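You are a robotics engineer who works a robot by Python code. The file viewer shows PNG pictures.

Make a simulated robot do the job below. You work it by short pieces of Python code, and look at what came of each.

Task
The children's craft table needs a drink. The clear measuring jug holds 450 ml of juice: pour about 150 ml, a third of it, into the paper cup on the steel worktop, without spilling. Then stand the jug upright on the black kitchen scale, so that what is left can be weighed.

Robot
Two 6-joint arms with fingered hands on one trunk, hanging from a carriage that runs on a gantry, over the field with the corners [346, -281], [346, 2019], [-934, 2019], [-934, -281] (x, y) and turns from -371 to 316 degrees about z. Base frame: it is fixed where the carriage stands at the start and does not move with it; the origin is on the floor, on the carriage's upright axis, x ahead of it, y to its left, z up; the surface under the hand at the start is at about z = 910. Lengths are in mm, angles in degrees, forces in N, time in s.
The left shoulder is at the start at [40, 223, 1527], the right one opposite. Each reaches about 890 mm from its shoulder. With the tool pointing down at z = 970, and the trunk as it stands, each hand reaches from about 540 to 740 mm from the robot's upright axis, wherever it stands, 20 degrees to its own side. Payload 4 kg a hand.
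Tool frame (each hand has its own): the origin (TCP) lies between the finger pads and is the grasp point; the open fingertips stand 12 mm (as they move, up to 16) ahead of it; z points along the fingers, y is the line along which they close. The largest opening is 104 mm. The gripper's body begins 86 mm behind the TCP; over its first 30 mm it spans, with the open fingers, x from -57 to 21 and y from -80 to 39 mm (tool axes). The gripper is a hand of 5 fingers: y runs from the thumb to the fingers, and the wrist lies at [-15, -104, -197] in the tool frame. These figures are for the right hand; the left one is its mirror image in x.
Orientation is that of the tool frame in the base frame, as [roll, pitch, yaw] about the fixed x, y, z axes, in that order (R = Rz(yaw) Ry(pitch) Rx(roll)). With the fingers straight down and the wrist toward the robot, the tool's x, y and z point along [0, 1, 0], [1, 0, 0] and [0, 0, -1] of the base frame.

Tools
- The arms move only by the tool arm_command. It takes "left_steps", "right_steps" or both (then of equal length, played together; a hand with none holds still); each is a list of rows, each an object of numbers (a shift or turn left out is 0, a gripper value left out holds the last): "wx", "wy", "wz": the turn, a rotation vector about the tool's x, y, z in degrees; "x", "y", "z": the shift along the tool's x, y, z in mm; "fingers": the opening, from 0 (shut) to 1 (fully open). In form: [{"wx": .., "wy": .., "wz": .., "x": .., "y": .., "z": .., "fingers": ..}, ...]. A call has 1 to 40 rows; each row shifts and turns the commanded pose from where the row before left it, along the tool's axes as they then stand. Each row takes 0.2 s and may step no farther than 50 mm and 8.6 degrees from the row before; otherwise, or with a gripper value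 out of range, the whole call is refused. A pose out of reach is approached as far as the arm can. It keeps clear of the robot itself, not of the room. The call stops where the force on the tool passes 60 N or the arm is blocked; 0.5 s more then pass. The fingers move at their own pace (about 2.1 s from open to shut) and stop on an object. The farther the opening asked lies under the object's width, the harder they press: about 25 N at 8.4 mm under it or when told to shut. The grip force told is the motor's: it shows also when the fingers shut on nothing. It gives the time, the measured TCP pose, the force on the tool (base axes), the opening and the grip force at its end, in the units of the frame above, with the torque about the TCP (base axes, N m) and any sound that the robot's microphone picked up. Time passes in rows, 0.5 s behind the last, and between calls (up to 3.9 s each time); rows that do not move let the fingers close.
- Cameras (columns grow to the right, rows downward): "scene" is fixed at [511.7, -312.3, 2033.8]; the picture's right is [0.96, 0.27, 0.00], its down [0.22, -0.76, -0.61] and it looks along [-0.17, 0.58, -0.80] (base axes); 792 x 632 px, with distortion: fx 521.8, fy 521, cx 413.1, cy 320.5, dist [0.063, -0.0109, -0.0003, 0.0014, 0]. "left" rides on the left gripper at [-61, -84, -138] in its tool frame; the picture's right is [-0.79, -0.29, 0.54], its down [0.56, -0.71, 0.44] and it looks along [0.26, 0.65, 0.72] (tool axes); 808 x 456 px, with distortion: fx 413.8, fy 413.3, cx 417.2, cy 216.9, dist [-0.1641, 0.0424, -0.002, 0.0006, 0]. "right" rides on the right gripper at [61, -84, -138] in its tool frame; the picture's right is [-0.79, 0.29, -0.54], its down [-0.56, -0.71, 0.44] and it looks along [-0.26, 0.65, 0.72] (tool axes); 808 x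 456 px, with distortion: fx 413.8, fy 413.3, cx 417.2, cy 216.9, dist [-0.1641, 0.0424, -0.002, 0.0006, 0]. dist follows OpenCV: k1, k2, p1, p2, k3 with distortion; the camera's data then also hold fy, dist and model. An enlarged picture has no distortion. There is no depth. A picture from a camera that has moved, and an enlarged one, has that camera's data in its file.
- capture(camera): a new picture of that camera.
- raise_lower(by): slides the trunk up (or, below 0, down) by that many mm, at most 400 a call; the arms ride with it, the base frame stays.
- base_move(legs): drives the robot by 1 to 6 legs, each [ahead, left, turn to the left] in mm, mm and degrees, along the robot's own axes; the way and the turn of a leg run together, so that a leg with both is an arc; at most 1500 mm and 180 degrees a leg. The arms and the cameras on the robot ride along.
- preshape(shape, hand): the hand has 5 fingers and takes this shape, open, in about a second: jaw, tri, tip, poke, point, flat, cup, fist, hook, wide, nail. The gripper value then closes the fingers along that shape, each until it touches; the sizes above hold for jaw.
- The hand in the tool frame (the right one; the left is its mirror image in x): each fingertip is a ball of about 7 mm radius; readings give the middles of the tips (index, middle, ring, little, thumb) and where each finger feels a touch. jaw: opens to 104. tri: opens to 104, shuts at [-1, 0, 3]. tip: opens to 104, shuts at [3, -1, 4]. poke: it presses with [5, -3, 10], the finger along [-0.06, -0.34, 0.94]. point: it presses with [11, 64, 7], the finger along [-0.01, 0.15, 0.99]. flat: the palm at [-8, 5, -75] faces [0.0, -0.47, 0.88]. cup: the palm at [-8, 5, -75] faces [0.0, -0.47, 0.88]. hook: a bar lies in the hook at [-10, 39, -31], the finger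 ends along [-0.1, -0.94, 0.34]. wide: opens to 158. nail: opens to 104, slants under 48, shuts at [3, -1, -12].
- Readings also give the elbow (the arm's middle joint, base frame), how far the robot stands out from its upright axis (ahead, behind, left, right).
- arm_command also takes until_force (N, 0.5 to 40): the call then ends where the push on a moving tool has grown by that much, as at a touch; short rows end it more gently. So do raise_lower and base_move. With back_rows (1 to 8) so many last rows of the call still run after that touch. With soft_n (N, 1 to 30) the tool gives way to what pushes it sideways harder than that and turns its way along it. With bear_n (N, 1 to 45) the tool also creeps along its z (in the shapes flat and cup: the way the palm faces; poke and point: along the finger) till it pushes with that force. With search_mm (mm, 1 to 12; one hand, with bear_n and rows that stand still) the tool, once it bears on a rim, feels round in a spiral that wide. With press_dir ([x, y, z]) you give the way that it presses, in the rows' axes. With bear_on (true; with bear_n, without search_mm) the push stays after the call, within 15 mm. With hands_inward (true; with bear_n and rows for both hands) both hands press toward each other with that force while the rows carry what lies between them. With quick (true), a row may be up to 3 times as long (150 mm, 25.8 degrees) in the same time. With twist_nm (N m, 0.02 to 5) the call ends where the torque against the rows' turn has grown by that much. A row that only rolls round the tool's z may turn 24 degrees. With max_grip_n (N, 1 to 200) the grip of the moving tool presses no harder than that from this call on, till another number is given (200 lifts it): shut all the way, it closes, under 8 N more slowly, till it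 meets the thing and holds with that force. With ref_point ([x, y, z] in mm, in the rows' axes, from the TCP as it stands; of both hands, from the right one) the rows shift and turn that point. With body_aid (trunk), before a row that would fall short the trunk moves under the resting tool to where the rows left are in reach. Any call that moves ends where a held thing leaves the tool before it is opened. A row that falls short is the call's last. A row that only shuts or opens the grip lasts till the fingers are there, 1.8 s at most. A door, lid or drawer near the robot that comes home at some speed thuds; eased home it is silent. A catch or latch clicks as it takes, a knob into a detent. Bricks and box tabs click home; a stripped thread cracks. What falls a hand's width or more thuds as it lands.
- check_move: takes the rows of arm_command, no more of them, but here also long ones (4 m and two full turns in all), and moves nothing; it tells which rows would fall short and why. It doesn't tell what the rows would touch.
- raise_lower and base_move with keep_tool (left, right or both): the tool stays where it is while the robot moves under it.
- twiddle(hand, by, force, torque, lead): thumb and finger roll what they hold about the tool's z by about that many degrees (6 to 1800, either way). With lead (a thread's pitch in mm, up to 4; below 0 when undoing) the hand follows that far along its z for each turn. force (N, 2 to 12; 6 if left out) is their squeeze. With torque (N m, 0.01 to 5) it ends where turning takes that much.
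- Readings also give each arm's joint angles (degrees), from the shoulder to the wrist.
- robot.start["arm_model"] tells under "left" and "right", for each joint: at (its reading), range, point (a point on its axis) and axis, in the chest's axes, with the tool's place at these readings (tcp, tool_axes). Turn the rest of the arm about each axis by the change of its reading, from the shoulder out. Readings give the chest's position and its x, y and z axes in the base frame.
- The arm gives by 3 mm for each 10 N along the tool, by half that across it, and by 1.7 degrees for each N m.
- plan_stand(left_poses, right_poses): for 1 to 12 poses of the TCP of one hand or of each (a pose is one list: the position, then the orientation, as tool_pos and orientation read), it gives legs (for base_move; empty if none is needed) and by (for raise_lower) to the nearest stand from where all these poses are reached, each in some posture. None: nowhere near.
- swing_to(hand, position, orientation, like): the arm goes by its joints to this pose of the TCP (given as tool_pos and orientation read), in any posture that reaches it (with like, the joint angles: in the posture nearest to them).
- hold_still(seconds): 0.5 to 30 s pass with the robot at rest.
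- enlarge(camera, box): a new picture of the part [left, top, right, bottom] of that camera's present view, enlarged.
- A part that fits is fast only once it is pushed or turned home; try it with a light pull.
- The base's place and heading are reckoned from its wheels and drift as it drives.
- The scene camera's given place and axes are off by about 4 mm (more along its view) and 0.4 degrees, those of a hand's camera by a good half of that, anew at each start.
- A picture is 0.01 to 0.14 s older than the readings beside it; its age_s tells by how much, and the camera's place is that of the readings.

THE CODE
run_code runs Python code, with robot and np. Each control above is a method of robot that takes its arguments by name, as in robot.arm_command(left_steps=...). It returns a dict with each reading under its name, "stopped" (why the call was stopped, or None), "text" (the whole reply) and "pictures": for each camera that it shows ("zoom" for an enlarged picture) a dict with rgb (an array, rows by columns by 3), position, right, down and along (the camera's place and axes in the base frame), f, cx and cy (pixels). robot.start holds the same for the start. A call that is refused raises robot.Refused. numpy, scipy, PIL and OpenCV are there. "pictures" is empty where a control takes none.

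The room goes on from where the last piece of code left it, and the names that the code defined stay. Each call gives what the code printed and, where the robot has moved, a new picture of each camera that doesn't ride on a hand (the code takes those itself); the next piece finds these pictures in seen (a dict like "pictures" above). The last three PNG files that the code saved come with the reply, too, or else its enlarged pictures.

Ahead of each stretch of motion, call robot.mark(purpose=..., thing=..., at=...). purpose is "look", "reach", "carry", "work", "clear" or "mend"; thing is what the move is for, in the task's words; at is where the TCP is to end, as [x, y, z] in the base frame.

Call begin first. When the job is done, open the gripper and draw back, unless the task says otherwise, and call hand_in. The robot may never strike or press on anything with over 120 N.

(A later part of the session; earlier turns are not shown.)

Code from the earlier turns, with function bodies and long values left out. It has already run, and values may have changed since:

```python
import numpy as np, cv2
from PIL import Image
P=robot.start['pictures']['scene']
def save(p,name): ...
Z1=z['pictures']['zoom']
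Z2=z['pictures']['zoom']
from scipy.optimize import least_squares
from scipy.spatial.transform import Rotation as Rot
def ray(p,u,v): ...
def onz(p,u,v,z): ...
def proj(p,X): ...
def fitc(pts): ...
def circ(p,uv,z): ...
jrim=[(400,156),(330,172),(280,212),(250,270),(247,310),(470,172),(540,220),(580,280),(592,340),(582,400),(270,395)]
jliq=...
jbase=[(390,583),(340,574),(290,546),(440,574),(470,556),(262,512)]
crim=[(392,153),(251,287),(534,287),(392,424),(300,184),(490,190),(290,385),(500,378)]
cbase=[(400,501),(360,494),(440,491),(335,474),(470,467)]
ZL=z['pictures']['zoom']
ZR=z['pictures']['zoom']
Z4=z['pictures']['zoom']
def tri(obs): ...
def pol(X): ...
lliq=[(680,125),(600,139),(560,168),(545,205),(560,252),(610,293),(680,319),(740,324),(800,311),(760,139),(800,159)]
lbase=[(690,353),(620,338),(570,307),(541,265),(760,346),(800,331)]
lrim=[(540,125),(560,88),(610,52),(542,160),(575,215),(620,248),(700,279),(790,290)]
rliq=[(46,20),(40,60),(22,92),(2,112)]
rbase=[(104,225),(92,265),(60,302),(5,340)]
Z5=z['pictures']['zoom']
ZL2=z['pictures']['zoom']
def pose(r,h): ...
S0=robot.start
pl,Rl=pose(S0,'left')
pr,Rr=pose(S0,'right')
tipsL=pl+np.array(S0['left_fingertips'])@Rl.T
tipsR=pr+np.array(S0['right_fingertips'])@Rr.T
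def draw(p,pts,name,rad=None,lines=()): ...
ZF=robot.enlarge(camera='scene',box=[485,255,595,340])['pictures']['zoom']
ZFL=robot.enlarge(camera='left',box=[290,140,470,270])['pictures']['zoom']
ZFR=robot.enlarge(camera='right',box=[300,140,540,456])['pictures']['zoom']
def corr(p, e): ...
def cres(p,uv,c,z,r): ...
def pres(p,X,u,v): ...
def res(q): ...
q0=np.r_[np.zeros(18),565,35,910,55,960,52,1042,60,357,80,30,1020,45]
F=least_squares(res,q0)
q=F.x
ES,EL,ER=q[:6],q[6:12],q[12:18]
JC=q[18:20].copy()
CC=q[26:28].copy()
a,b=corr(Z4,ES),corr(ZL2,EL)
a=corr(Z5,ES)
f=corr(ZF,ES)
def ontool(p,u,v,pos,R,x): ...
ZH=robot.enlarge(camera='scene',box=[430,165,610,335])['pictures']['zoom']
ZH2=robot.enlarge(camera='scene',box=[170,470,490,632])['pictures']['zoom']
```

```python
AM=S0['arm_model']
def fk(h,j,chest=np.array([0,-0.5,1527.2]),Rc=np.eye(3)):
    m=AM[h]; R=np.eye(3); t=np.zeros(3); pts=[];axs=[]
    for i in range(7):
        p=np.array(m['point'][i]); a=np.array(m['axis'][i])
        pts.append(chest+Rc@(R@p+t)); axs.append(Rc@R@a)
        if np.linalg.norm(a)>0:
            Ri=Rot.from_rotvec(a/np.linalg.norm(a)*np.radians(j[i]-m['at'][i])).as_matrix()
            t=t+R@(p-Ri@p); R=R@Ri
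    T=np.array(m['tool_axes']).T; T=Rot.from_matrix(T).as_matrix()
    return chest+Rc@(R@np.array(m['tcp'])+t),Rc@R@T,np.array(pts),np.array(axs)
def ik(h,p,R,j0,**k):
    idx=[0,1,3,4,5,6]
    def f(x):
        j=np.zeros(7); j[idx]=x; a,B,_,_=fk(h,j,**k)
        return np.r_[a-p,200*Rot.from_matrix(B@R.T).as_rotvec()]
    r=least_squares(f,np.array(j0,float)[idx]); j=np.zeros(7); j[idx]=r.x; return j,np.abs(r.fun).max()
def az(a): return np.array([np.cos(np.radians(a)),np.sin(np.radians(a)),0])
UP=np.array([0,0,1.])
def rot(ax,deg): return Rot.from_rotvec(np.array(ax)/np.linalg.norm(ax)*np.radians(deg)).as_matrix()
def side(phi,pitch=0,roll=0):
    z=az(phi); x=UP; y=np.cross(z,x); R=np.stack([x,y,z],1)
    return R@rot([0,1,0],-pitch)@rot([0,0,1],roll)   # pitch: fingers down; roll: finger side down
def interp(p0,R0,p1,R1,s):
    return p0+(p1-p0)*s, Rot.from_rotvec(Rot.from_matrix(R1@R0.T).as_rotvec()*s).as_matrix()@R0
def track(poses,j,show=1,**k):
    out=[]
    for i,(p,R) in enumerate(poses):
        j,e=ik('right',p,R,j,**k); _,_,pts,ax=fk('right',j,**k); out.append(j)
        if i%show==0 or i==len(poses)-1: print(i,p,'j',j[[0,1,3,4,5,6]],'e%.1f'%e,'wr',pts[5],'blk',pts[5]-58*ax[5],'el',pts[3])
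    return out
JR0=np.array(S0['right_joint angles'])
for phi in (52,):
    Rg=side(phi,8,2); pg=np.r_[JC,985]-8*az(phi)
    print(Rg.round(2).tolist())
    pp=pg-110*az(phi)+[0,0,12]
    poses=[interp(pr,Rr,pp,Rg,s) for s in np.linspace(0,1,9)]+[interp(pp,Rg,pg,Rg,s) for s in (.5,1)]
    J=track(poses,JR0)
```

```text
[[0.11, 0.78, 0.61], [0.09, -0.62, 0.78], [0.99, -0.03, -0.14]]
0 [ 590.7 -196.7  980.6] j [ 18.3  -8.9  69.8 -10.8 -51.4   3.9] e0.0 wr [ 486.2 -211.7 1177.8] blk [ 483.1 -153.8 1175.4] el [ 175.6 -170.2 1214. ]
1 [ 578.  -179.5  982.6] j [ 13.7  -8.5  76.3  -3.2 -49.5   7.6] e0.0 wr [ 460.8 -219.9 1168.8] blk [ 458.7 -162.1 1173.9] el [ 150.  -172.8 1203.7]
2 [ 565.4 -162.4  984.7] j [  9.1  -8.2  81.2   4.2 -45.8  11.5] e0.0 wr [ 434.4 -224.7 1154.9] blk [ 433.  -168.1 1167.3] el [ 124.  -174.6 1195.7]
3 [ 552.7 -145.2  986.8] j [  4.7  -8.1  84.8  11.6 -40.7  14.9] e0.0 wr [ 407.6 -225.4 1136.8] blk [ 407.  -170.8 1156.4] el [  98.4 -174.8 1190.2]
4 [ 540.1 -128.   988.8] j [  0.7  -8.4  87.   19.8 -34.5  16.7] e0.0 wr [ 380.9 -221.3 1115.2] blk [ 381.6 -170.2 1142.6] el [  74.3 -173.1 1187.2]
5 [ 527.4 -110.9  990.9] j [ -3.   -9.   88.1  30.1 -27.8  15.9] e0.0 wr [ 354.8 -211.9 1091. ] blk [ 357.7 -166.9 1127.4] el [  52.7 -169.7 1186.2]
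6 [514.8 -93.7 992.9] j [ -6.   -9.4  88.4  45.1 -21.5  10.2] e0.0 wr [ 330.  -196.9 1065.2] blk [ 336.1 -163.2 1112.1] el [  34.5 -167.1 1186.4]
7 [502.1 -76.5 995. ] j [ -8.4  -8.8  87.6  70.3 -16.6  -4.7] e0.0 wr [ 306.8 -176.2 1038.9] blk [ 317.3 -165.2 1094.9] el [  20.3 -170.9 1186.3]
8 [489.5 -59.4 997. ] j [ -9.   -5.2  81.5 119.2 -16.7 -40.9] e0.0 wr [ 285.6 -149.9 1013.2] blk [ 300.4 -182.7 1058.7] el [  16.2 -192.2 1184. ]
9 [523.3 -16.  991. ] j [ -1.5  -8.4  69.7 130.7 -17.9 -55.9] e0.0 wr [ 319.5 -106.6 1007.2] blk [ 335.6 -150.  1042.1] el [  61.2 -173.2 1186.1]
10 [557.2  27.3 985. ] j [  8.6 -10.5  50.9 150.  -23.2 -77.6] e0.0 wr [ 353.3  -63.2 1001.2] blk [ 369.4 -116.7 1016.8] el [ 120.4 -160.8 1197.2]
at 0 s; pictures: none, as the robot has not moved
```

```python
ZT=912.; 
Rg=side(52,8,2); pg=np.r_[JC,987]-8*az(52)
def jugframe(psi,tilt):  # columns: spout dir, side, axis
    s=az(psi); M=np.stack([s,np.cross(UP,s),UP],1); return M@rot([0,1,0],tilt)
M0=jugframe(-62,0); lip0=np.r_[JC,1047]+71*az(-62)
R_jt=M0.T@Rg; p_jt=M0.T@(pg-lip0)
def tool_from_lip(lip,psi,tilt):
    M=jugframe(psi,tilt); return lip+M@p_jt, M@R_jt
for psi in (-62,-45,-30,-15,0):
    print('psi',psi)
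    lip=np.r_[CC,1075]-18*az(psi)
    poses=[(pg,Rg),(pg+[0,0,80],Rg)]
    pa=tool_from_lip(np.r_[CC,1150]-50*az(psi),psi,0)
    poses+=[interp(*poses[1],*pa,s) for s in (.25,.5,.75,1)]
    poses+=[tool_from_lip(lip+[0,0,h],psi,t) for t,h in ((20,50),(40,20),(55,0),(70,0))]
    track(poses,J[-1],show=1)
```

```text
psi -62
0 [557.2  27.3 987. ] j [  8.2 -10.6  52.2 149.  -22.5 -76.6] e0.0 wr [ 353.3  -63.2 1003.2] blk [ 369.5 -116.4 1019.7] el [ 117.9 -160.  1196.7]
1 [ 557.2   27.3 1067. ] j [ -2.1 -23.8  84.4  63.5 -12.3  -2.4] e0.0 wr [ 353.3  -63.2 1083.2] blk [ 360.5  -60.4 1140.7] el [  58.8  -84.6 1211.5]
2 [ 490.9   65.  1072.8] j [-13.6 -31.2  93.   70.  -16.4 -16.8] e0.0 wr [ 287.   -25.5 1089. ] blk [ 297.7  -36.8 1144.9] el [   0.   -45.1 1234.1]
3 [ 424.7  102.6 1078.5] j [-25.5 -38.3  98.2  81.4 -22.5 -35.6] e0.0 wr [ 220.8   12.1 1094.7] blk [ 234.9  -16.3 1143.3] el [ -48.7  -10.  1270.5]
4 [ 358.4  140.3 1084.2] j [-37.5 -45.1  99.7  91.7 -31.1 -53.3] e0.0 wr [ 154.5   49.8 1100.5] blk [ 170.5    8.  1137.4] el [ -83.6   20.5 1316.1]
5 [ 292.1  178.  1090. ] j [-48.9 -50.8  97.9  99.2 -41.3 -67.8] e0.0 wr [  88.2   87.4 1106.2] blk [ 104.6   37.6 1131. ] el [-103.9   43.2 1361.4]
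6 [ 299.4  164.2 1091.8] j [-49.1 -52.9 102.1  84.6 -39.9 -36.2] e0.0 wr [  98.6   68.  1112.4] blk [ 119.6   26.2 1146.7] el [ -96.9   51.1 1368.4]
7 [ 296.5  169.8 1092.6] j [-49.4 -55.  102.5  74.6 -41.4 -10.8] e0.0 wr [  99.2   66.8 1115.2] blk [ 124.6   30.8 1152.9] el [ -90.    58.6 1376. ]
8 [ 297.6  167.6 1096.1] j [-49.3 -56.1 103.7  67.4 -44.    8.9] e0.0 wr [ 103.1   59.4 1118.3] blk [ 130.9   28.6 1158.9] el [ -85.6   62.3 1379.3]
9 [ 301.6  160.1 1118.1] j [-52.2 -61.6 108.5  58.2 -52.1  27.3] e0.0 wr [ 109.7   47.  1138.5] blk [ 138.9   20.3 1181. ] el [ -70.5   79.3 1403. ]
psi -45
0 [557.2  27.3 987. ] j [  8.2 -10.6  52.2 149.  -22.5 -76.6] e0.0 wr [ 353.3  -63.2 1003.2] blk [ 369.5 -116.4 1019.7] el [ 117.9 -160.  1196.7]
1 [ 557.2   27.3 1067. ] j [ -2.1 -23.8  84.4  63.5 -12.3  -2.4] e0.0 wr [ 353.3  -63.2 1083.2] blk [ 360.5  -60.4 1140.7] el [  58.8  -84.6 1211.5]
2 [ 484.3   59.4 1072.8] j [-13.8 -29.5  94.6  65.4 -21.1 -10.9] e0.0 wr [ 287.6  -46.  1089. ] blk [ 297.3  -50.9 1145.9] el [  -2.1  -54.  1229.2]
3 [ 411.3   91.4 1078.5] j [-25.4 -35.5 101.8  68.6 -30.7 -21.2] e0.0 wr [ 223.   -28.3 1094.7] blk [ 236.7  -41.8 1149.4] el [ -52.7  -23.4 1261.3]
4 [ 338.4  123.5 1084.2] j [-36.9 -41.7 106.3  71.5 -41.  -31.6] e0.0 wr [ 159.5   -9.8 1100.5] blk [ 178.1  -31.2 1151. ] el [ -90.1    5.6 1303.7]
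5 [ 265.4  155.5 1090. ] j [-48.2 -47.4 108.4  73.4 -51.6 -41.8] e0.0 wr [  96.9    9.3 1106.2] blk [ 120.9  -18.3 1151.2] el [-113.4   30.  1349.6]
6 [ 276.4  144.5 1091.8] j [-46.3 -47.9 110.2  63.1 -52.  -14.1] e0.0 wr [ 112.5   -6.3 1112.4] blk [ 137.7  -24.7 1161.3] el [-105.8   31.9 1345.9]
7 [ 272.   149.  1092.6] j [-46.3 -49.3 110.2  56.3 -55.    8.3] e0.0 wr [ 113.4   -7.2 1115.2] blk [ 140.9  -20.6 1164.4] el [-101.2   37.5 1350.3]
8 [ 273.7  147.2 1096.1] j [-45.5 -49.5 110.7  52.1 -58.3  25.8] e0.0 wr [ 119.3  -13.1 1118.3] blk [ 147.2  -22.5 1168.3] el [ -98.1   38.4 1349.2]
9 [ 279.7  141.2 1118.1] j [-46.2 -53.1 114.8  46.4 -65.7  42.9] e0.0 wr [ 129.3  -23.1 1138.5] blk [ 156.7  -29.5 1189.2] el [ -88.3   51.6 1362.3]
psi -30
0 [557.2  27.3 987. ] j [  8.2 -10.6  52.2 149.  -22.5 -76.6] e0.0 wr [ 353.3  -63.2 1003.2] blk [ 369.5 -116.4 1019.7] el [ 117.9 -160.  1196.7]
1 [ 557.2   27.3 1067. ] j [ -2.1 -23.8  84.4  63.5 -12.3  -2.4] e0.0 wr [ 353.3  -63.2 1083.2] blk [ 360.5  -60.4 1140.7] el [  58.8  -84.6 1211.5]
2 [ 480.    53.  1072.8] j [-13.5 -27.3  95.7  63.3 -25.1  -7. ] e0.0 wr [ 290.6  -65.  1089. ] blk [ 299.1  -65.6 1146.3] el [  -2.1  -65.4 1222.9]
3 [ 402.7   78.6 1078.5] j [-24.  -31.  104.   64.2 -37.6 -12.9] e0.0 wr [ 231.7  -64.6 1094.7] blk [ 243.1  -69.1 1151.4] el [ -52.3  -46.3 1245.4]
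4 [ 325.5  104.3 1084.2] j [-33.8 -34.9 109.7  64.6 -49.9 -19.2] e0.0 wr [ 176.   -61.3 1100.5] blk [ 191.7  -69.2 1155.7] el [ -91.7  -26.5 1275.9]
5 [ 248.2  130.  1090. ] j [-43.  -39.1 113.4  63.9 -61.8 -26.1] e0.0 wr [ 123.3  -54.8 1106.2] blk [ 144.5  -65.2 1159.2] el [-120.    -6.3 1311.4]
6 [ 261.7  122.2 1091.8] j [-40.2 -38.9 113.9  56.  -63.4  -0.6] e0.0 wr [ 142.4  -65.9 1112.4] blk [ 162.7  -68.3 1166.7] el [-109.7   -7.3 1303.2]
7 [ 256.2  125.3 1092.6] j [-40.1 -40.  113.9  50.8 -67.3  20.3] e0.0 wr [ 143.5  -66.5 1115.2] blk [ 165.1  -64.9 1169. ] el [-106.7   -2.3 1306.1]
8 [ 258.4  124.1 1096.1] j [-39.1 -39.9 114.1  48.1 -70.9  36.8] e0.0 wr [ 150.8  -70.7 1118.3] blk [ 171.7  -66.3 1172.2] el [-102.8   -2.8 1303.1]
9 [ 265.7  119.9 1118.1] j [-38.5 -42.2 117.6  44.4 -78.   54. ] e0.0 wr [ 162.9  -77.8 1138.5] blk [ 182.1  -71.2 1192.9] el [ -95.2    7.5 1308.8]
psi -15
0 [557.2  27.3 987. ] j [  8.2 -10.6  52.2 149.  -22.5 -76.6] e0.0 wr [ 353.3  -63.2 1003.2] blk [ 369.5 -116.4 1019.7] el [ 117.9 -160.  1196.7]
1 [ 557.2   27.3 1067. ] j [ -2.1 -23.8  84.4  63.5 -12.3  -2.4] e0.0 wr [ 353.3  -63.2 1083.2] blk [ 360.5  -60.4 1140.7] el [  58.8  -84.6 1211.5]
2 [ 477.5   45.7 1072.8] j [-12.8 -24.7  96.4  62.6 -28.9  -3.9] e0.0 wr [ 296.3  -84.5 1089. ] blk [ 303.4  -81.6 1146.5] el [   0.4  -79.6 1215.7]
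3 [ 397.7   64.1 1078.5] j [-21.5 -25.2 104.9  63.6 -44.1  -6.8] e0.0 wr [ 246.8 -100.2 1094.7] blk [ 255.   -98.3 1152.1] el [ -46.   -76.8 1226.5]
4 [ 318.    82.5 1084.2] j [-28.9 -26.2 110.9  64.  -58.4 -10.2] e0.0 wr [ 203.7 -109.1 1100.5] blk [ 213.9 -107.9 1157.5] el [ -82.9  -71.5 1242.3]
5 [ 238.2  100.8 1090. ] j [-35.5 -28.4 115.   62.6 -72.4 -14.5] e0.0 wr [ 165.4 -110.  1106.2] blk [ 178.9 -108.8 1162.6] el [-111.1  -59.7 1263.3]
6 [ 253.2   96.8 1091.8] j [-32.3 -28.4 114.5  56.5 -74.9   9.1] e0.0 wr [ 186.7 -115.7 1112.4] blk [ 198.5 -108.4 1168.7] el [ -96.1  -60.  1255. ]
7 [ 247.2   98.4 1092.6] j [-32.1 -29.2 114.6  52.3 -79.4  29.1] e0.0 wr [ 187.9 -116.1 1115.2] blk [ 200.4 -105.5 1170.8] el [ -94.   -55.5 1256.8]
8 [ 249.5   97.8 1096.1] j [-30.9 -29.1 114.5  50.5 -83.2  44.9] e0.0 wr [ 196.  -118.2 1118.3] blk [ 207.6 -105.9 1173.8] el [ -88.5  -56.1 1253.7]
9 [ 257.7   95.6 1118.1] j [-29.7 -30.5 117.5  48.5 -89.9  62.4] e0.0 wr [ 209.6 -121.9 1138.5] blk [ 218.3 -108.4 1194.3] el [ -80.5  -48.6 1254.8]
psi 0
0 [557.2  27.3 987. ] j [  8.2 -10.6  52.2 149.  -22.5 -76.6] e0.0 wr [ 353.3  -63.2 1003.2] blk [ 369.5 -116.4 1019.7] el [ 117.9 -160.  1196.7]
1 [ 557.2   27.3 1067. ] j [ -2.1 -23.8  84.4  63.5 -12.3  -2.4] e0.0 wr [ 353.3  -63.2 1083.2] blk [ 360.5  -60.4 1140.7] el [  58.8  -84.6 1211.5]
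2 [ 476.9   38.  1072.8] j [-11.6 -21.8  96.6  62.9 -32.5  -1.4] e0.0 wr [ 304.6 -103.7 1089. ] blk [ 310.3  -98.2 1146.4] el [   5.7  -95.8 1208.1]
3 [ 396.6   48.7 1078.5] j [-18.  -18.9 104.5  65.6 -50.1  -2.5] e0.0 wr [ 268.5 -133.9 1094.7] blk [ 273.3 -127.9 1152.2] el [ -32.  -111.8 1208.3]
4 [ 316.4   59.4 1084.2] j [-22.7 -17.2 109.7  67.5 -66.6  -4.2] e0.0 wr [ 241.7 -150.8 1100.5] blk [ 246.2 -144.5 1158. ] el [ -59.  -121.8 1212.3]
5 [ 236.1   70.1 1090. ] j [-26.4 -18.1 113.   66.7 -83.1  -6.8] e0.0 wr [ 220.3 -152.4 1106.2] blk [ 225.6 -145.8 1163.6] el [ -78.5 -116.4 1220.9]
6 [ 251.6   70.1 1091.8] j [-23.1 -18.8 111.7  61.2 -86.4  14.9] e0.0 wr [ 242.3 -152.4 1112.4] blk [ 246.1 -141.2 1169.2] el [ -59.8 -112.6 1215.6]
7 [ 245.4   70.1 1092.6] j [-22.9 -19.5 111.8  57.6 -91.1  34.3] e0.0 wr [ 243.7 -152.4 1115.1] blk [ 247.7 -138.3 1171.3] el [ -58.3 -108.4 1216.7]
8 [ 247.8   70.1 1096.1] j [-21.7 -19.7 111.4  56.3 -95.1  49.6] e0.0 wr [ 252.  -152.4 1118.3] blk [ 255.3 -137.2 1174.2] el [ -51.4 -107.7 1214.8]
9 [ 256.3   70.1 1118.1] j [ -20.1  -20.7  113.9   55.7 -101.2   67.5] e0.0 wr [ 266.1 -152.4 1138.5] blk [ 265.9 -137.3 1194.5] el [ -42.1 -101.7 1214.6]
at 0 s; pictures: none, as the robot has not moved
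```

```python
for bx,by,psi in ((-40,200,-40),(-40,230,-50)):
    ch=np.array([bx,by,1527.]); print('stand',bx,by,psi)
    lip=np.r_[CC,1075]-18*az(psi)
    pp=pg-110*az(52)+[0,0,12]
    poses=[interp(pr,Rr,pp,Rg,s) for s in np.linspace(0,1,5)]+[(pg,Rg),(pg+[0,0,70],Rg),(pg+[-30,10,140],Rg)]
    pa=tool_from_lip(np.r_[CC,1185]-30*az(psi),psi,0)
    poses+=[interp(*poses[-1],*pa,s) for s in (.5,1)]
    poses+=[tool_from_lip(lip+[0,0,h],psi,t) for t,h in ((20,65),(40,22),(55,0),(70,0))]
    track(poses,JR0,chest=ch)
s=corr(P,ES)
print([onz(s,130,422,z) for z in (1150,1200,1250,1300)],[onz(s,222,290,z) for z in (1150,1200,1250,1300)])
```

```text
stand -40 200 -40
0 [ 590.7 -196.7  980.6] j [ 30.8  13.1  51.   18.2 -46.1 -11.4] e0.0 wr [ 486.2 -211.7 1177.8] blk [ 495.4 -154.8 1184.7] el [ 197.7 -101.  1254.6]
1 [ 565.4 -162.4  985.2] j [ 19.7  16.8  65.6  36.8 -44.1  -1.2] e0.0 wr [ 434.4 -224.7 1155.4] blk [ 442.2 -171.1 1176.2] el [ 139.6 -122.2 1227. ]
2 [ 540.1 -128.   989.8] j [ 10.   18.9  73.7  55.9 -35.    5.4] e0.0 wr [ 380.9 -221.3 1116.2] blk [ 388.4 -175.6 1151.1] el [  86.4 -134.5 1211.7]
3 [514.8 -93.7 994.4] j [  2.5  19.4  76.7  84.  -24.3  -1.1] e0.0 wr [ 330.  -196.9 1066.7] blk [ 341.  -172.5 1118.2] el [  44.3 -137.3 1204. ]
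4 [489.5 -59.4 999. ] j [ -0.9  19.2  69.2 139.  -24.8 -37. ] e0.0 wr [ 285.6 -149.9 1015.2] blk [ 299.9 -179.5 1063. ] el [  25.2 -136.3 1201.6]
5 [557.2  27.3 987. ] j [ 12.    8.3  54.1 135.5 -24.9 -45.4] e0.0 wr [ 353.3  -63.2 1003.2] blk [ 368.6  -99.4 1045.9] el [ 100.3  -72.6 1200.2]
6 [ 557.2   27.3 1057. ] j [  3.6   3.5  82.3  79.8 -15.4   8.9] e0.0 wr [ 353.3  -63.2 1073.2] blk [ 357.5  -49.5 1129.4] el [  51.9  -44.1 1186.1]
7 [ 527.2   37.3 1127. ] j [ -3.7  -2.3 100.5  44.2 -20.8  40.1] e0.0 wr [ 323.3  -53.2 1143.2] blk [ 318.6  -13.3 1185. ] el [   8.    -9.1 1181.9]
8 [ 400.7   86.  1126. ] j [-21.5  -2.3 117.5  61.3 -29.9  22.9] e0.0 wr [ 217.9  -41.8 1142.2] blk [ 213.   -15.7 1193.8] el [ -97.8   -9.1 1196. ]
9 [ 274.3  134.7 1125. ] j [-38.   -2.9 127.2  76.7 -38.9   4.8] e0.0 wr [ 119.1  -25.7 1141.2] blk [ 120.3  -14.6 1198.1] el [-187.9   -5.5 1237.6]
10 [ 270.9  137.5 1106.8] j [-37.   -3.2 124.   73.3 -42.3  25.1] e0.0 wr [ 120.7  -27.  1127.4] blk [ 124.1  -13.  1183.6] el [-182.5   -3.6 1234.3]
11 [ 266.   141.6 1094.6] j [-36.2  -3.2 121.7  71.9 -46.7  44.4] e0.0 wr [ 121.7  -27.8 1117.1] blk [ 126.6  -12.5 1172.9] el [-178.5   -3.6 1231.9]
12 [ 267.9  140.  1096.1] j [-35.3  -2.1 121.5  71.5 -50.2  60.4] e0.0 wr [ 128.1  -33.2 1118.3] blk [ 132.1  -16.6 1173.7] el [-173.8  -10.3 1228.7]
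13 [ 274.4  134.5 1118.1] j [-34.6  -0.3 124.9  70.9 -54.4  79.5] e0.0 wr [ 138.9  -42.3 1138.5] blk [ 138.7  -23.5 1193.4] el [-170.4  -21.4 1226.5]
stand -40 230 -50
0 [ 590.7 -196.7  980.6] j [ 33.1  15.9  46.4  22.8 -44.7 -15.6] e0.0 wr [ 486.2 -211.7 1177.8] blk [ 498.7 -155.8 1187.2] el [ 206.3  -87.1 1266.4]
1 [ 565.4 -162.4  985.2] j [ 21.4  19.9  62.   42.2 -43.7  -5.1] e0.0 wr [ 434.4 -224.7 1155.4] blk [ 445.  -172.6 1178.6] el [ 146.2 -110.1 1236.7]
2 [ 540.1 -128.   989.8] j [ 11.4  22.4  70.4  62.7 -35.2   0.9] e0.0 wr [ 380.9 -221.3 1116.2] blk [ 391.  -178.2 1153.7] el [  92.5 -124.3 1221.2]
3 [514.8 -93.7 994.4] j [  3.8  23.3  73.2  92.8 -25.7  -6.9] e0.0 wr [ 330.  -196.9 1066.7] blk [ 343.3 -177.6 1119.8] el [  51.  -129.2 1213.7]
4 [489.5 -59.4 999. ] j [  0.3  22.3  65.6 142.4 -27.7 -37.9] e0.0 wr [ 285.6 -149.9 1015.2] blk [ 300.  -180.2 1062.5] el [  31.8 -123.6 1208.8]
5 [557.2  27.3 987. ] j [ 12.6  11.2  52.3 136.6 -27.  -44.1] e0.0 wr [ 353.3  -63.2 1003.2] blk [ 368.5  -98.4 1046.7] el [ 103.5  -59.9 1204.3]
6 [ 557.2   27.3 1057. ] j [  3.9   7.9  81.5  86.4 -16.    6.6] e0.0 wr [ 353.3  -63.2 1073.2] blk [ 358.1  -51.7 1129.9] el [  53.1  -40.4 1189. ]
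7 [ 527.2   37.3 1127. ] j [ -3.8   2.9 100.4  48.1 -20.   41.5] e0.0 wr [ 323.3  -53.2 1143.2] blk [ 318.2  -12.3 1184. ] el [   7.5  -10.5 1182.1]
8 [ 406.3   92.5 1126. ] j [-22.2  -1.6 117.5  57.5 -24.9  27.3] e0.0 wr [ 213.   -18.9 1142.2] blk [ 208.8   11.  1191.7] el [-101.9   16.6 1197.1]
9 [ 285.4  147.6 1125. ] j [-40.4  -6.7 127.9  74.5 -31.    4.3] e0.0 wr [ 104.8   16.7 1141.2] blk [ 108.1   26.9 1198.2] el [-198.2   46.9 1246.9]
10 [ 282.5  151.  1106.8] j [-39.3  -6.8 124.8  70.8 -34.2  25.6] e0.0 wr [ 106.1   15.1 1127.4] blk [ 111.6   28.7 1183.5] el [-192.8   47.5 1243.3]
11 [ 278.5  155.8 1094.6] j [-38.5  -6.5 122.4  69.5 -38.4  45.3] e0.0 wr [ 107.    14.1 1117.1] blk [ 113.9   29.  1172.7] el [-188.9   46.1 1240.5]
12 [ 280.1  153.9 1096.1] j [-37.7  -5.2 122.3  69.  -41.8  61.5] e0.0 wr [ 112.3    7.7 1118.3] blk [ 118.4   24.2 1173.6] el [-185.5   38.1 1237.3]
13 [ 285.5  147.5 1118.1] j [-37.3  -3.3 125.9  67.7 -46.1  80.9] e0.0 wr [ 121.4   -3.1 1138.5] blk [ 123.4   16.4 1193.1] el [-184.3   26.9 1235.5]
[array([-108.3,  -40.1, 1150. ]), array([ -73.2,  -55.6, 1200. ]), array([ -38.1,  -71. , 1250. ]), array([  -3. ,  -86.5, 1300. ])] [array([-103.7,  288.9, 1150. ]), array([ -68.9,  254.8, 1200. ]), array([ -34.1,  220.6, 1250. ]), array([   0.8,  186.5, 1300. ])]
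at 0 s; pictures: none, as the robot has not moved
```

```python
robot.mark(purpose='reach',thing='clear measuring jug',at=[557,27,987])
r=robot.preshape(shape='wide',hand='right'); print(r['text'])
R1=robot.capture(camera='right')['pictures']['right']; save(R1,'a.png')
```

```text
clock: 0.9
left_tool_pos: [553.7, 282.7, 1312.0]
left_orientation: [-180.0, 0.1, 90.0]
left_ft_force: [0.2, -0.2, -0.9]
left_moment: [0.0, 0.01, 0.01]
left_grip_width: 103.6
left_grip_force: 0.0
left_shape: jaw
left_fingertips: [[-10.4, 58.3, 2.5], [10.1, 59.4, 4.3], [30.6, 59.4, 0.0], [55.2, 55.1, -18.1], [-0.3, -59.5, 1.8]]
left_joint angles: [34.7, 3.1, 0.0, 113.6, 3.4, -111.3, 1.4]
left_elbow: [262.0, 242.6, 1261.2]
right_tool_pos: [590.7, -196.8, 980.6]
right_orientation: [180.0, 0.0, 90.0]
right_ft_force: [0.2, -0.9, -0.9]
right_moment: [0.01, 0.0, -0.02]
right_grip_width: 155.2
right_grip_force: 0.1
right_shape: wide
right_fingertips: [[14.1, 83.8, -16.7], [-10.0, 82.5, -14.2], [-34.2, 82.7, -16.8], [-58.8, 74.3, -33.8], [0.3, -85.0, -13.4]]
right_joint angles: [18.3, -8.8, 0.0, 70.0, -10.7, -51.6, 3.8]
right_elbow: [177.5, -168.4, 1215.9]
trunk travel left (down, up): [-700.0, 100.0]
robot x, y, heading: [-0.6, -0.8, 0.1]
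stands out: [688.0, 94.0, 346.0, 286.0]
chest position: [-0.0, -0.5, 1527.2]
chest axes: [[1.0, 0.0, 0.0], [0.0, 1.0, 0.0], [0.0, 0.0, 1.0]]
at 1 s; pictures: scene, a.png
```

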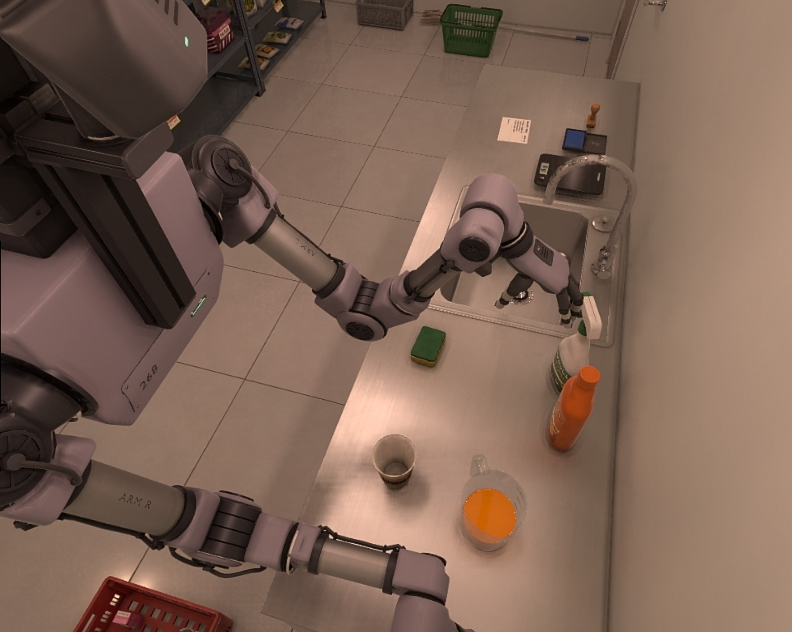

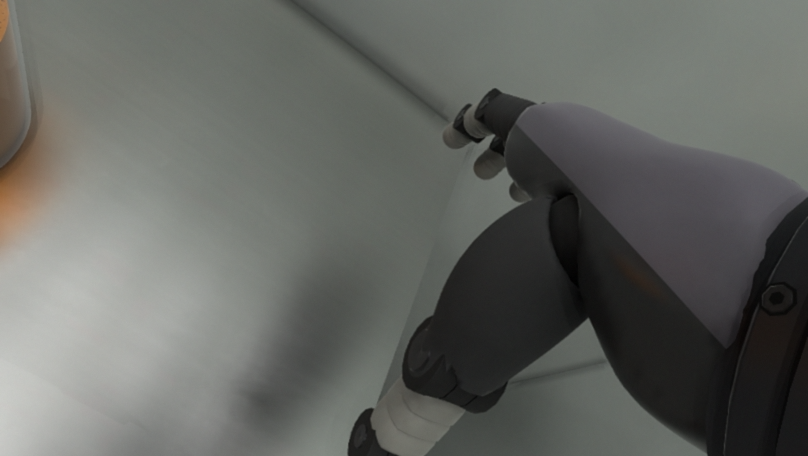

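```python
pr,Rr=pose(r,'right')
za=robot.enlarge(camera='right',box=[420,70,580,220])['pictures']['zoom']; tips=pr+np.array(r['right_fingertips'])@Rr.T
draw(corr(za,ER),tips,'a.png',7)
zb=robot.enlarge(camera='right',box=[310,180,610,456])['pictures']['zoom']; draw(corr(zb,ER),tips,'b.png',7)
```

```text
at 1 s; pictures: a.png, b.png
```

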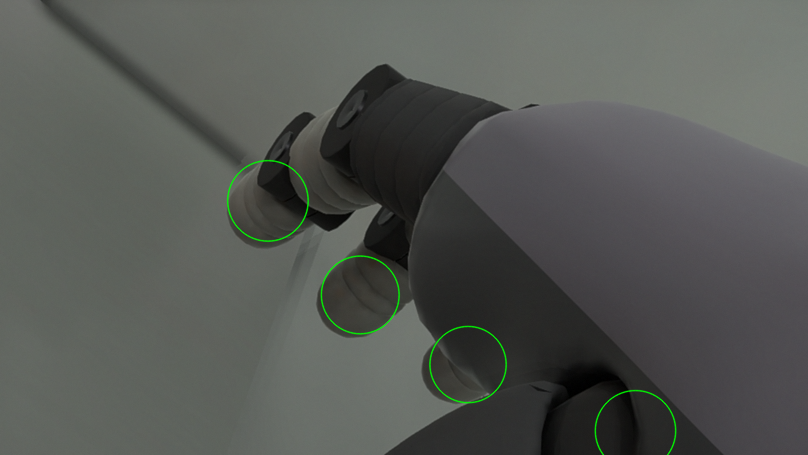

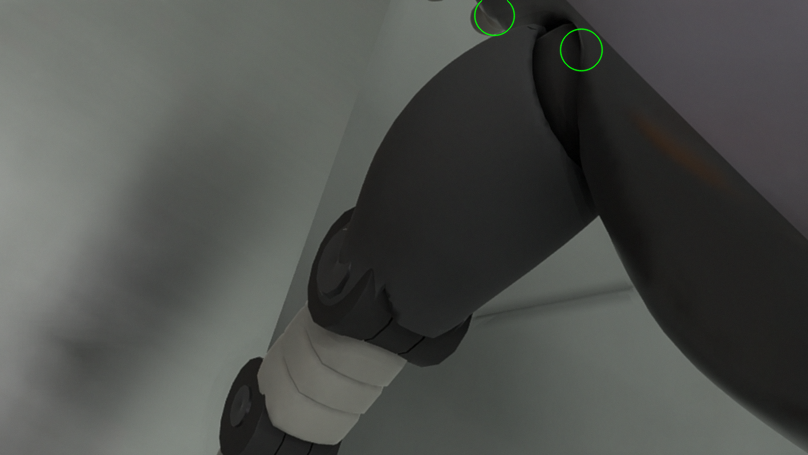

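```python
a,b=corr(za,ER),corr(zb,ER)
for nm,p,u,v,x in [('i dip',a,280,145,21),('i pip',a,352,108,22),('t pip',b,335,272,10),('t dip',b,241,406,8)]:
    print(nm,ontool(p,u,v,pr,Rr,x))
def rows_from(p,R,poses,fingers=None):
    out=[]
    for i,(p1,R1) in enumerate(poses):
        d=R.T@(p1-p); w=np.degrees(Rot.from_matrix(R.T@R1).as_rotvec())
        row=dict(zip(['x','y','z','wx','wy','wz'],[round(float(v),3) for v in (*d,*w)]))
        if fingers is not None and fingers[i] is not None: row['fingers']=float(fingers[i])
        out.append(row); p,R=p1,R1
    return out
def ease(s): return s*s*(3-2*s)
print(robot.check_move(right_steps=rows_from(pr,Rr,[interp(pr,Rr,pp,Rg,s) for s in np.linspace(0,1,15)[1:]]))['text'])
```

```text
i dip [ 21.   77.6 -30.9]
i pip [ 22.   59.  -54.6]
t pip [ 10.  -42.4 -42.7]
t dip [  8.  -63.1 -19.1]
every row is in reach
right fingertips at the last pose, as now bent (base frame): [[547.0, -123.0, 1012.0], [545.0, -123.0, 988.0], [540.0, -127.0, 965.0], [520.0, -137.0, 943.0], [414.0, -18.0, 1004.0]]
at 1 s; pictures: scene
```

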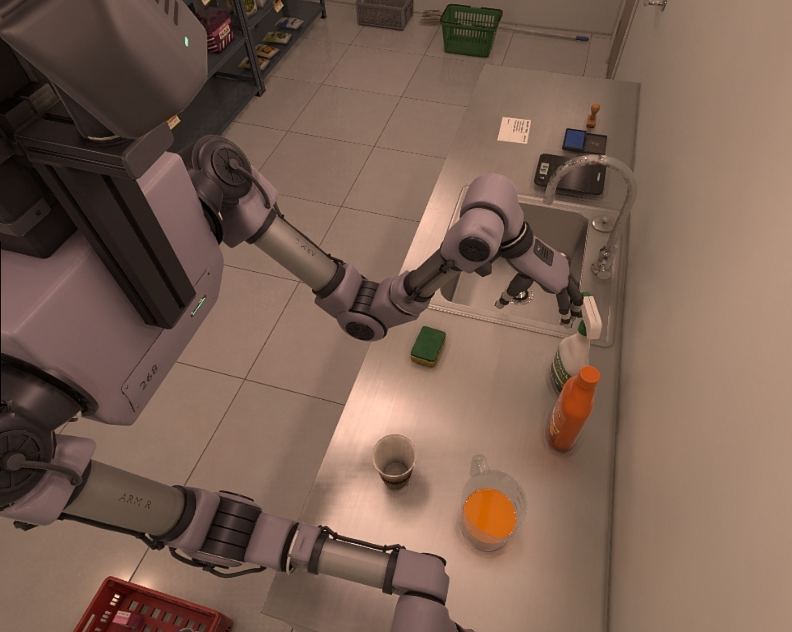

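```python
def brief(r,h='right'):
    print('t',r['clock'],'stopped',r['stopped'],'\n pos',r[h+'_tool_pos'],'ori',r[h+'_orientation'],'F',r[h+'_ft_force'],'M',r[h+'_moment'],'w',r[h+'_grip_width'],'gf',r[h+'_grip_force'],'\n j',r[h+'_joint angles'],'base',r['robot x, y, heading'],'chest',r['chest position'])
PHI=50
Rg=side(PHI,8,2); pg=np.r_[JC,987]-14*az(PHI)
pp=pg-85*az(PHI)+[0,0,12]
robot.mark(purpose='reach',thing='clear measuring jug',at=pg.round().tolist())
r=robot.base_move(legs=[[-30,170,0]],keep_tool='right'); brief(r)
pc,Rc_=pose(r,'right')
N=16
poses=[]
for s in np.linspace(0,1,N+1)[1:]:
    e=0.5*s+0.5*ease(s); p,R=interp(pc,Rc_,pp,Rg,e); poses.append((p+UP*22*np.sin(np.pi*e)-az(PHI)*22*np.sin(np.pi*e),R))
rows=rows_from(pc,Rc_,poses)
print(max(np.linalg.norm([w['wx'],w['wy'],w['wz']]) for w in rows))
c=robot.check_move(right_steps=rows); print(c['text'])
if r['stopped'] is None and 'every row is in reach' in c['text']:
    r=robot.arm_command(right_steps=rows); brief(r); CMD=poses[-1]; print(CMD[0])
    R2=robot.capture(camera='right')['pictures']['right']; save(R2,'a.png')
```

```text
t 4.9 stopped None 
 pos [593.0, -196.8, 981.5] ori [180.0, 0.0, 90.1] F [-0.2, 0.2, 0.5] M [0.02, -0.01, 0.03] w 156.5 gf 0.0 
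 j [26.7, 10.5, 0.0, 58.1, 13.8, -48.5, -7.3] base [-28.8, 168.3, 0.1] chest [-28.9, 169.3, 1526.7]
7.044390747254158
every row is in reach
right fingertips at the last pose, as now bent (base frame): [[554.0, -109.0, 1012.0], [552.0, -111.0, 988.0], [547.0, -116.0, 965.0], [525.0, -128.0, 942.0], [424.0, 1.0, 1004.0]]
t 8.5 stopped None 
 pos [498.9, -40.9, 998.6] ori [-166.6, -81.7, 36.5] F [0.0, 0.4, -0.6] M [0.0, 0.01, 0.01] w 156.5 gf 0.1 
 j [-3.0, 13.3, 0.0, 73.9, 136.7, -19.4, -39.8] base [-28.8, 168.3, 0.1] chest [-28.9, 169.4, 1526.7]
[498.5 -42.2 999. ]
at 9 s; pictures: scene, a.png
```

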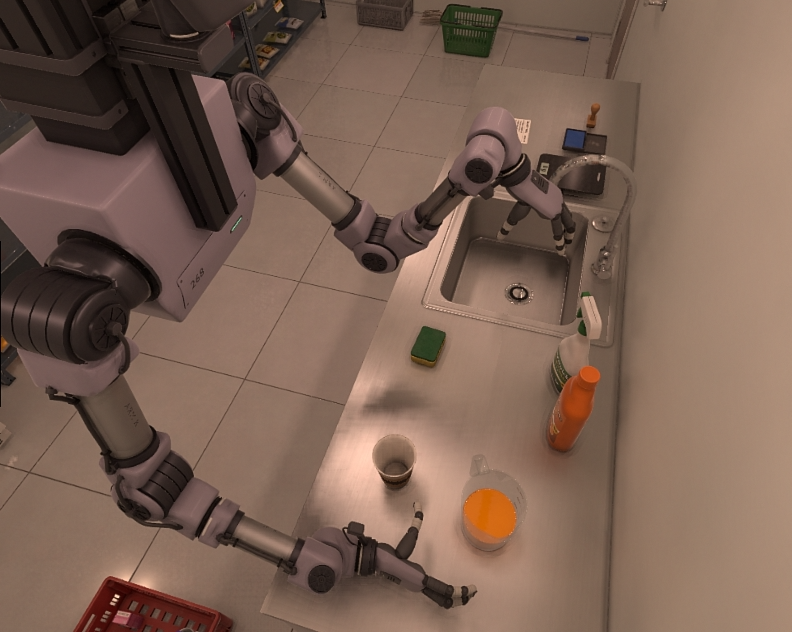

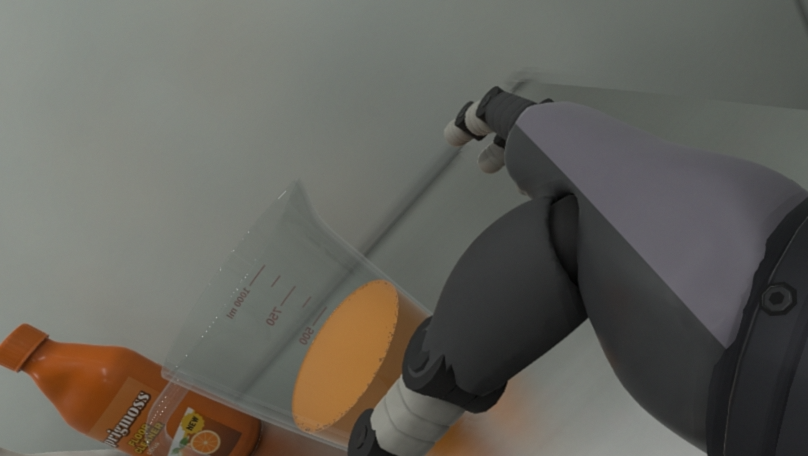

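```python
RP=r; p2,Rr2=pose(r,'right'); tips=p2+np.array(r['right_fingertips'])@Rr2.T
ZA=robot.enlarge(camera='right',box=[130,165,470,456])['pictures']['zoom']
def ring(c,z,r_,n=60): return np.array([[c[0]+r_*np.cos(t),c[1]+r_*np.sin(t),z] for t in np.linspace(0,2*np.pi,n)])
draw(corr(ZA,ER),[np.r_[JC,1047]+71*az(-62)],'a.png',lines=[ring(JC,1050.6,59.7),ring(JC,967.1,52),ring(JC,915,53.7)])
save(ZA,'b.png')
ZB=robot.enlarge(camera='scene',box=[360,480,540,625])['pictures']['zoom']; draw(corr(ZB,ES),tips,'c.png',7)
```

```text
at 9 s; pictures: a.png, b.png, c.png
```

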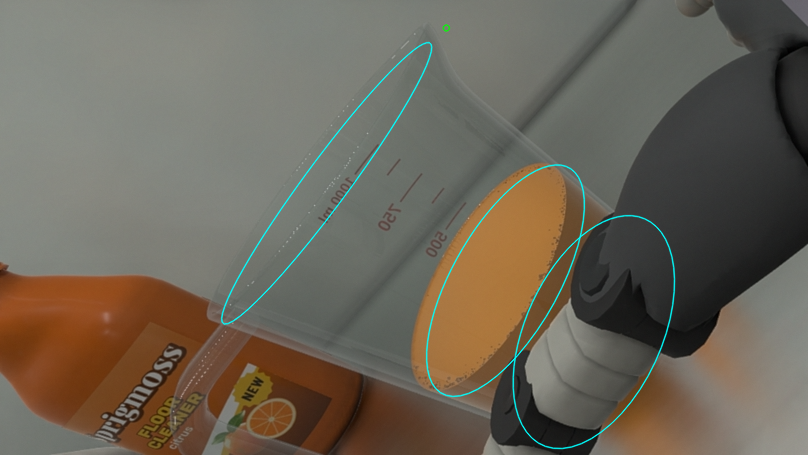

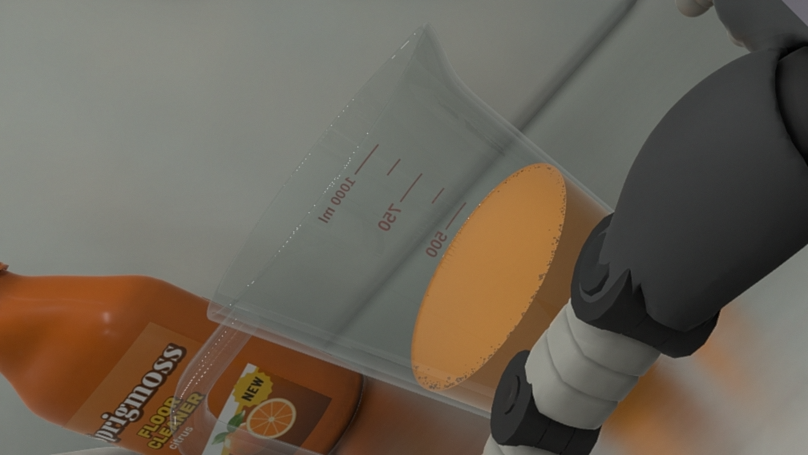

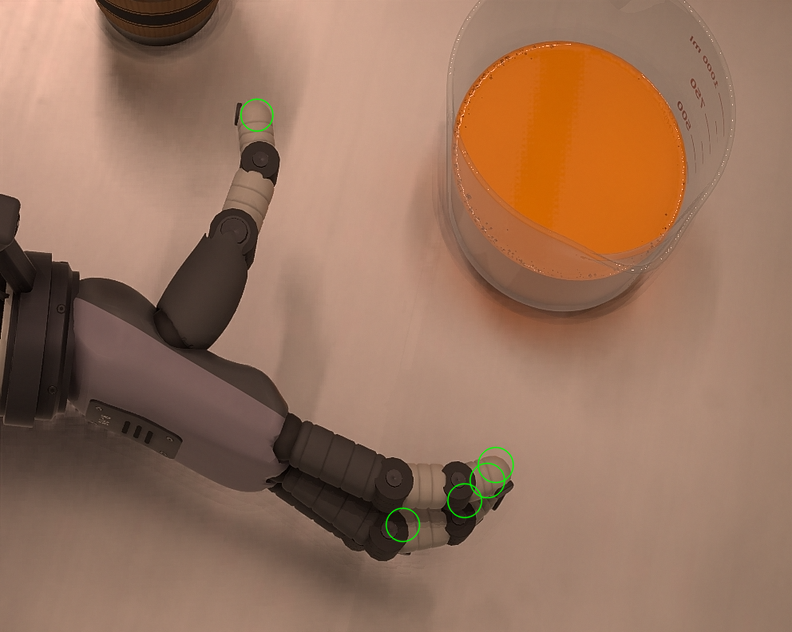

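```python
aliq=[(543,163),(520,169),(490,192),(460,228),(435,275),(418,320),(412,360),(420,383),(438,390),(470,380),(500,355),(530,310),(553,260),(566,205),(562,175)]
arim=[(208,314),(222,275),(255,220),(300,163),(335,120),(365,88)]
def ring_px(p,uv,c,z,r_):
    Q=proj(p,ring(c,z,r_,361)); d=(np.r_[c,z]-p['position'])@p['along']; o=[]
    for u,v in uv:
        i=np.argmin(np.hypot(*(Q[:-1]-[u,v]).T)); t=Q[(i+1)%360]-Q[(i-1)%360]; t/=np.linalg.norm(t)
        o.append((t[0]*(v-Q[i,1])-t[1]*(u-Q[i,0]))*d/p['f'])
    return o
p1,R1_=np.array([590.7,-196.8,980.6]),Rot.from_euler('xyz',[180,0,90],degrees=True).as_matrix()
tips1=p1+np.array([[14.1,83.8,-16.7],[-10.0,82.5,-14.2],[-34.2,82.7,-16.8]])@R1_.T
def res2(q):
    o=list(res(q[:31])); es,er=q[:6],q[12:18]; c=q[18:20]; zt,rb,zl,rl,zr,rr=q[20:26]; db=q[31:34]
    a=corr(ZA,er); a['position']=a['position']+db
    o+=[2*v for v in ring_px(a,aliq,c,zl,rl)]+ring_px(a,arim[:4],c,zr,rr)
    f=corr(za,er)
    for i,(u,v) in enumerate([(266,207),(357,298),(462,365)]): o+=list(pres(f,tips1[i],u,v))
    f=corr(ZB,es); o+=list(pres(f,tips[4]+db,255,118))+list(pres(f,tips[0]+db,495,470))
    o+=list(db/[2,2,1.5])
    o+=[(zl-zt-2-450000/(np.pi*(rl-0.7)**2))/2]
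    return np.array(o)
F=least_squares(res2,np.r_[q,0,0,0]); q2=F.x
with np.printoptions(precision=2): print(q2[:6],q2[6:12],q2[12:18],q2[18:26],q2[26:],np.abs(F.fun).max(),2*F.cost,sep='\n'); print(np.sqrt(np.diag(np.linalg.inv(F.jac.T@F.jac)))[18:]); print(F.fun.round(1))
a=corr(ZA,q2[12:18]); a['position']=a['position']+q2[31:34]
draw(a,[],'a.png',lines=[ring(q2[18:20],q2[24],q2[25]),ring(q2[18:20],q2[22],q2[23]),ring(q2[18:20],q2[20]+2,q2[21])])
X,e=tri([(a,426,25),(corr(Z5,q2[:6]),485,463)]); JC=q2[18:20].copy(); print('lip',X,e,pol(X))
f=corr(ZB,q2[:6])
for nm,u,v,x in [('t tip',255,118,0),('t ip',260,160,8),('t mcp',235,230,11),('t base',185,325,14),('i tip',495,470,14),('i dip',459,478,21),('i pip',394,478,22),('i mcp',287,435,20),('palm',270,378,10),('m pip',385,537,-2),('m dip',462,523,-3)]:
    print(nm,ontool(f,u,v,p2+q2[31:34],Rr2,x))
```

```text
[-1.18  3.7   2.98 -0.29 -0.33 -0.12]
[ 0.06  0.36  0.3   0.12 -0.18 -0.2 ]
[-1.66  3.88 -3.77 -0.32  0.22  0.04]
[ 562.63   33.45  914.83   52.91  970.79   51.65 1053.46   59.46]
[ 354.56   77.29   30.6  1024.54   45.04    0.68   -2.11   -2.16]
2.4493358700707253
82.40440336681945
[0.93 0.88 1.79 0.49 1.31 0.17 1.3  0.29 1.62 3.18 2.66 7.87 0.51 1.08
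 0.91 1.1 ]
[-0.2 -0.2  0.6  0.4  0.6  0.4 -0.9 -0.4 -0.6 -0.8 -0.1  2.2 -0.9 -0.3
 -0.1  0.2  0.2  0.1  0.6  0.2  1.3  0.2  0.2  0.   1.   1.2  0.8  1.2
  0.3 -0.9  0.   0.5  0.7  0.4 -1.  -1.  -0.6 -0.6 -0.9 -1.2  1.   0.6
  0.4  0.2  0.2  0.7  0.8  1.1  0.2 -0.9 -0.6  0.3  0.3  0.1 -0.7  0.6
 -0.3 -1.7  0.2  0.2 -0.1 -0.1 -0.  -0.1  0.6 -0.3  0.1 -0.4 -0.  -0.6
  0.  -0.2  0.7 -0.4 -0.3  0.8 -0.4 -0.3  0.6 -0.5 -0.2  0.2  0.4  0.2
  0.7  0.2 -0.4  0.7 -0.6  1.4 -0.8 -0.3 -0.3  0.9  0.5 -0.7 -0.8 -0.3
  0.   0.2  0.1  0.5 -0.7 -0.8 -0.7  1.7 -1.3 -1.3  0.9  0.2  1.2 -0.7
  0.3  0.6  0.9 -0.7 -0.4  0.5 -0.4 -1.6  1.   2.4  0.2 -1.3 -1.7 -1.2
 -0.9  0.6  1.2 -0.1 -0.6 -0.1 -0.6  0.2 -0.2  0.6 -0.1  1.5 -1.   1.1
  0.3 -1.1 -1.4 -0.6]
lip [ 596.9  -28.5 1051.7] [1.0, 1.0] (np.float64(70.8), np.float64(-61.0), np.float64(1051.7))
t tip [  0.  -85.4 -14.3]
t ip [  8.  -67.4 -25.3]
t mcp [ 11.  -48.  -51.9]
t base [ 14.  -26.8 -91.5]
i tip [ 14.   84.9 -15.6]
i dip [ 21.   79.9 -32. ]
i pip [ 22.   66.1 -54.4]
i mcp [ 20.   30.4 -81.1]
palm [ 10.    7.9 -72.1]
m pip [ -2.   79.4 -63.2]
m dip [ -3.   92.  -33.4]
at 9 s; pictures: a.png
```

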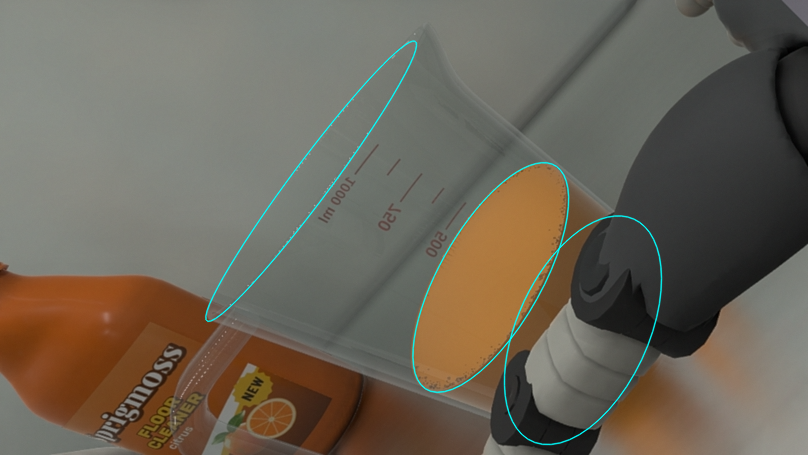

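```python
ES,EL,ER=q2[:6],q2[6:12],q2[12:18]; DB=q2[31:34].copy()   # true = reading + DB
JCr=JC-DB[:2]
pg=np.r_[JCr,990]-14*az(PHI)
robot.mark(purpose='reach',thing='clear measuring jug',at=pg.round().tolist())
pc,Rc_=pose(RP,'right')
N=7
poses=[interp(pc,Rc_,pg,Rg,ease(s)) for s in np.linspace(0,1,N+1)[1:]]
fing=[None]*(N-2)+[0.93,0.86]
r=robot.arm_command(right_steps=rows_from(pc,Rc_,poses,fing)); brief(r); print(pg)
if r['stopped'] is None and np.linalg.norm(r['right_ft_force'])<4:
    F_empty=np.array(r['right_ft_force'])
    r=robot.arm_command(right_steps=[{'fingers':0.0}]); brief(r); print(r['text'])
RG=r
R3=robot.capture(camera='right')['pictures']['right']; save(R3,'a.png')
ZC=robot.enlarge(camera='scene',box=[400,440,560,570])['pictures']['zoom']; save(ZC,'b.png')
```

```text
t 10.4 stopped None 
 pos [551.5, 25.1, 991.1] ori [-166.6, -81.9, 36.6] F [-0.3, 0.1, 0.4] M [-0.05, 0.04, -0.02] w 142.2 gf 9.6 
 j [6.8, 5.2, 0.0, 62.1, 135.6, -20.0, -47.2] base [-28.8, 168.3, 0.1] chest [-29.0, 169.5, 1526.7]
[553.   24.8 990. ]
t 12.5 stopped None 
 pos [551.1, 24.8, 990.9] ori [-165.7, -81.8, 35.9] F [-1.7, 0.6, 0.3] M [0.01, -0.01, 0.03] w 112.8 gf 24.8 
 j [6.9, 5.2, 0.0, 62.0, 135.6, -20.1, -47.1] base [-28.9, 168.3, 0.1] chest [-29.1, 169.5, 1526.7]
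clock: 12.5
left_tool_pos: [524.8, 454.1, 1311.4]
left_orientation: [-180.0, 0.1, 90.1]
left_ft_force: [-0.6, -0.1, -0.9]
left_mean force: [0.07, 0.0, -0.02]
left_moment: [0.03, 0.0, 0.03]
left_grip_width: 103.6
left_grip_force: 0.0
left_shape: jaw
left_fingertips: [[-10.4, 58.3, 2.5], [10.1, 59.4, 4.3], [30.6, 59.4, 0.0], [55.2, 55.1, -18.1], [-0.3, -59.5, 1.8]]
left_joint angles: [34.7, 3.1, 0.0, 113.6, 3.4, -111.3, 1.4]
left_elbow: [227.8, 409.7, 1262.7]
right_tool_pos: [551.1, 24.8, 990.9]
right_orientation: [-165.7, -81.8, 35.9]
right_ft_force: [-1.7, 0.6, 0.3]
right_mean force: [-0.05, -0.4, 0.14]
right_moment: [0.01, -0.01, 0.03]
right_grip_width: 112.8
right_grip_force: 24.8
right_shape: wide
right_fingertips: [[11.7, 66.2, -1.3], [-9.8, 64.2, 1.1], [-31.1, 61.3, -0.7], [-55.6, 55.9, -19.3], [-0.4, -56.9, 1.1]]
right_touch: [[12.3, 60.6, -5.9], [-9.3, 59.3, 1.9], [-31.1, 55.4, 0.0], -, [0.2, -50.8, -2.6]]
right_joint angles: [6.9, 5.2, 0.0, 62.0, 135.6, -20.1, -47.1]
right_elbow: [82.3, -85.1, 1190.1]
right joints allow a turn about the tool's z of: [0.0, 0.0]
trunk travel left (down, up): [-700.0, 100.0]
robot x, y, heading: [-28.9, 168.3, 0.1]
stands out: [640.0, 94.0, 346.0, 322.0]
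chest position: [-29.1, 169.5, 1526.7]
chest axes: [[1.0, 0.0024, -0.0002], [-0.0024, 1.0, 0.0001], [0.0002, -0.0001, 1.0]]
at 12 s; pictures: scene, a.png, b.png
```

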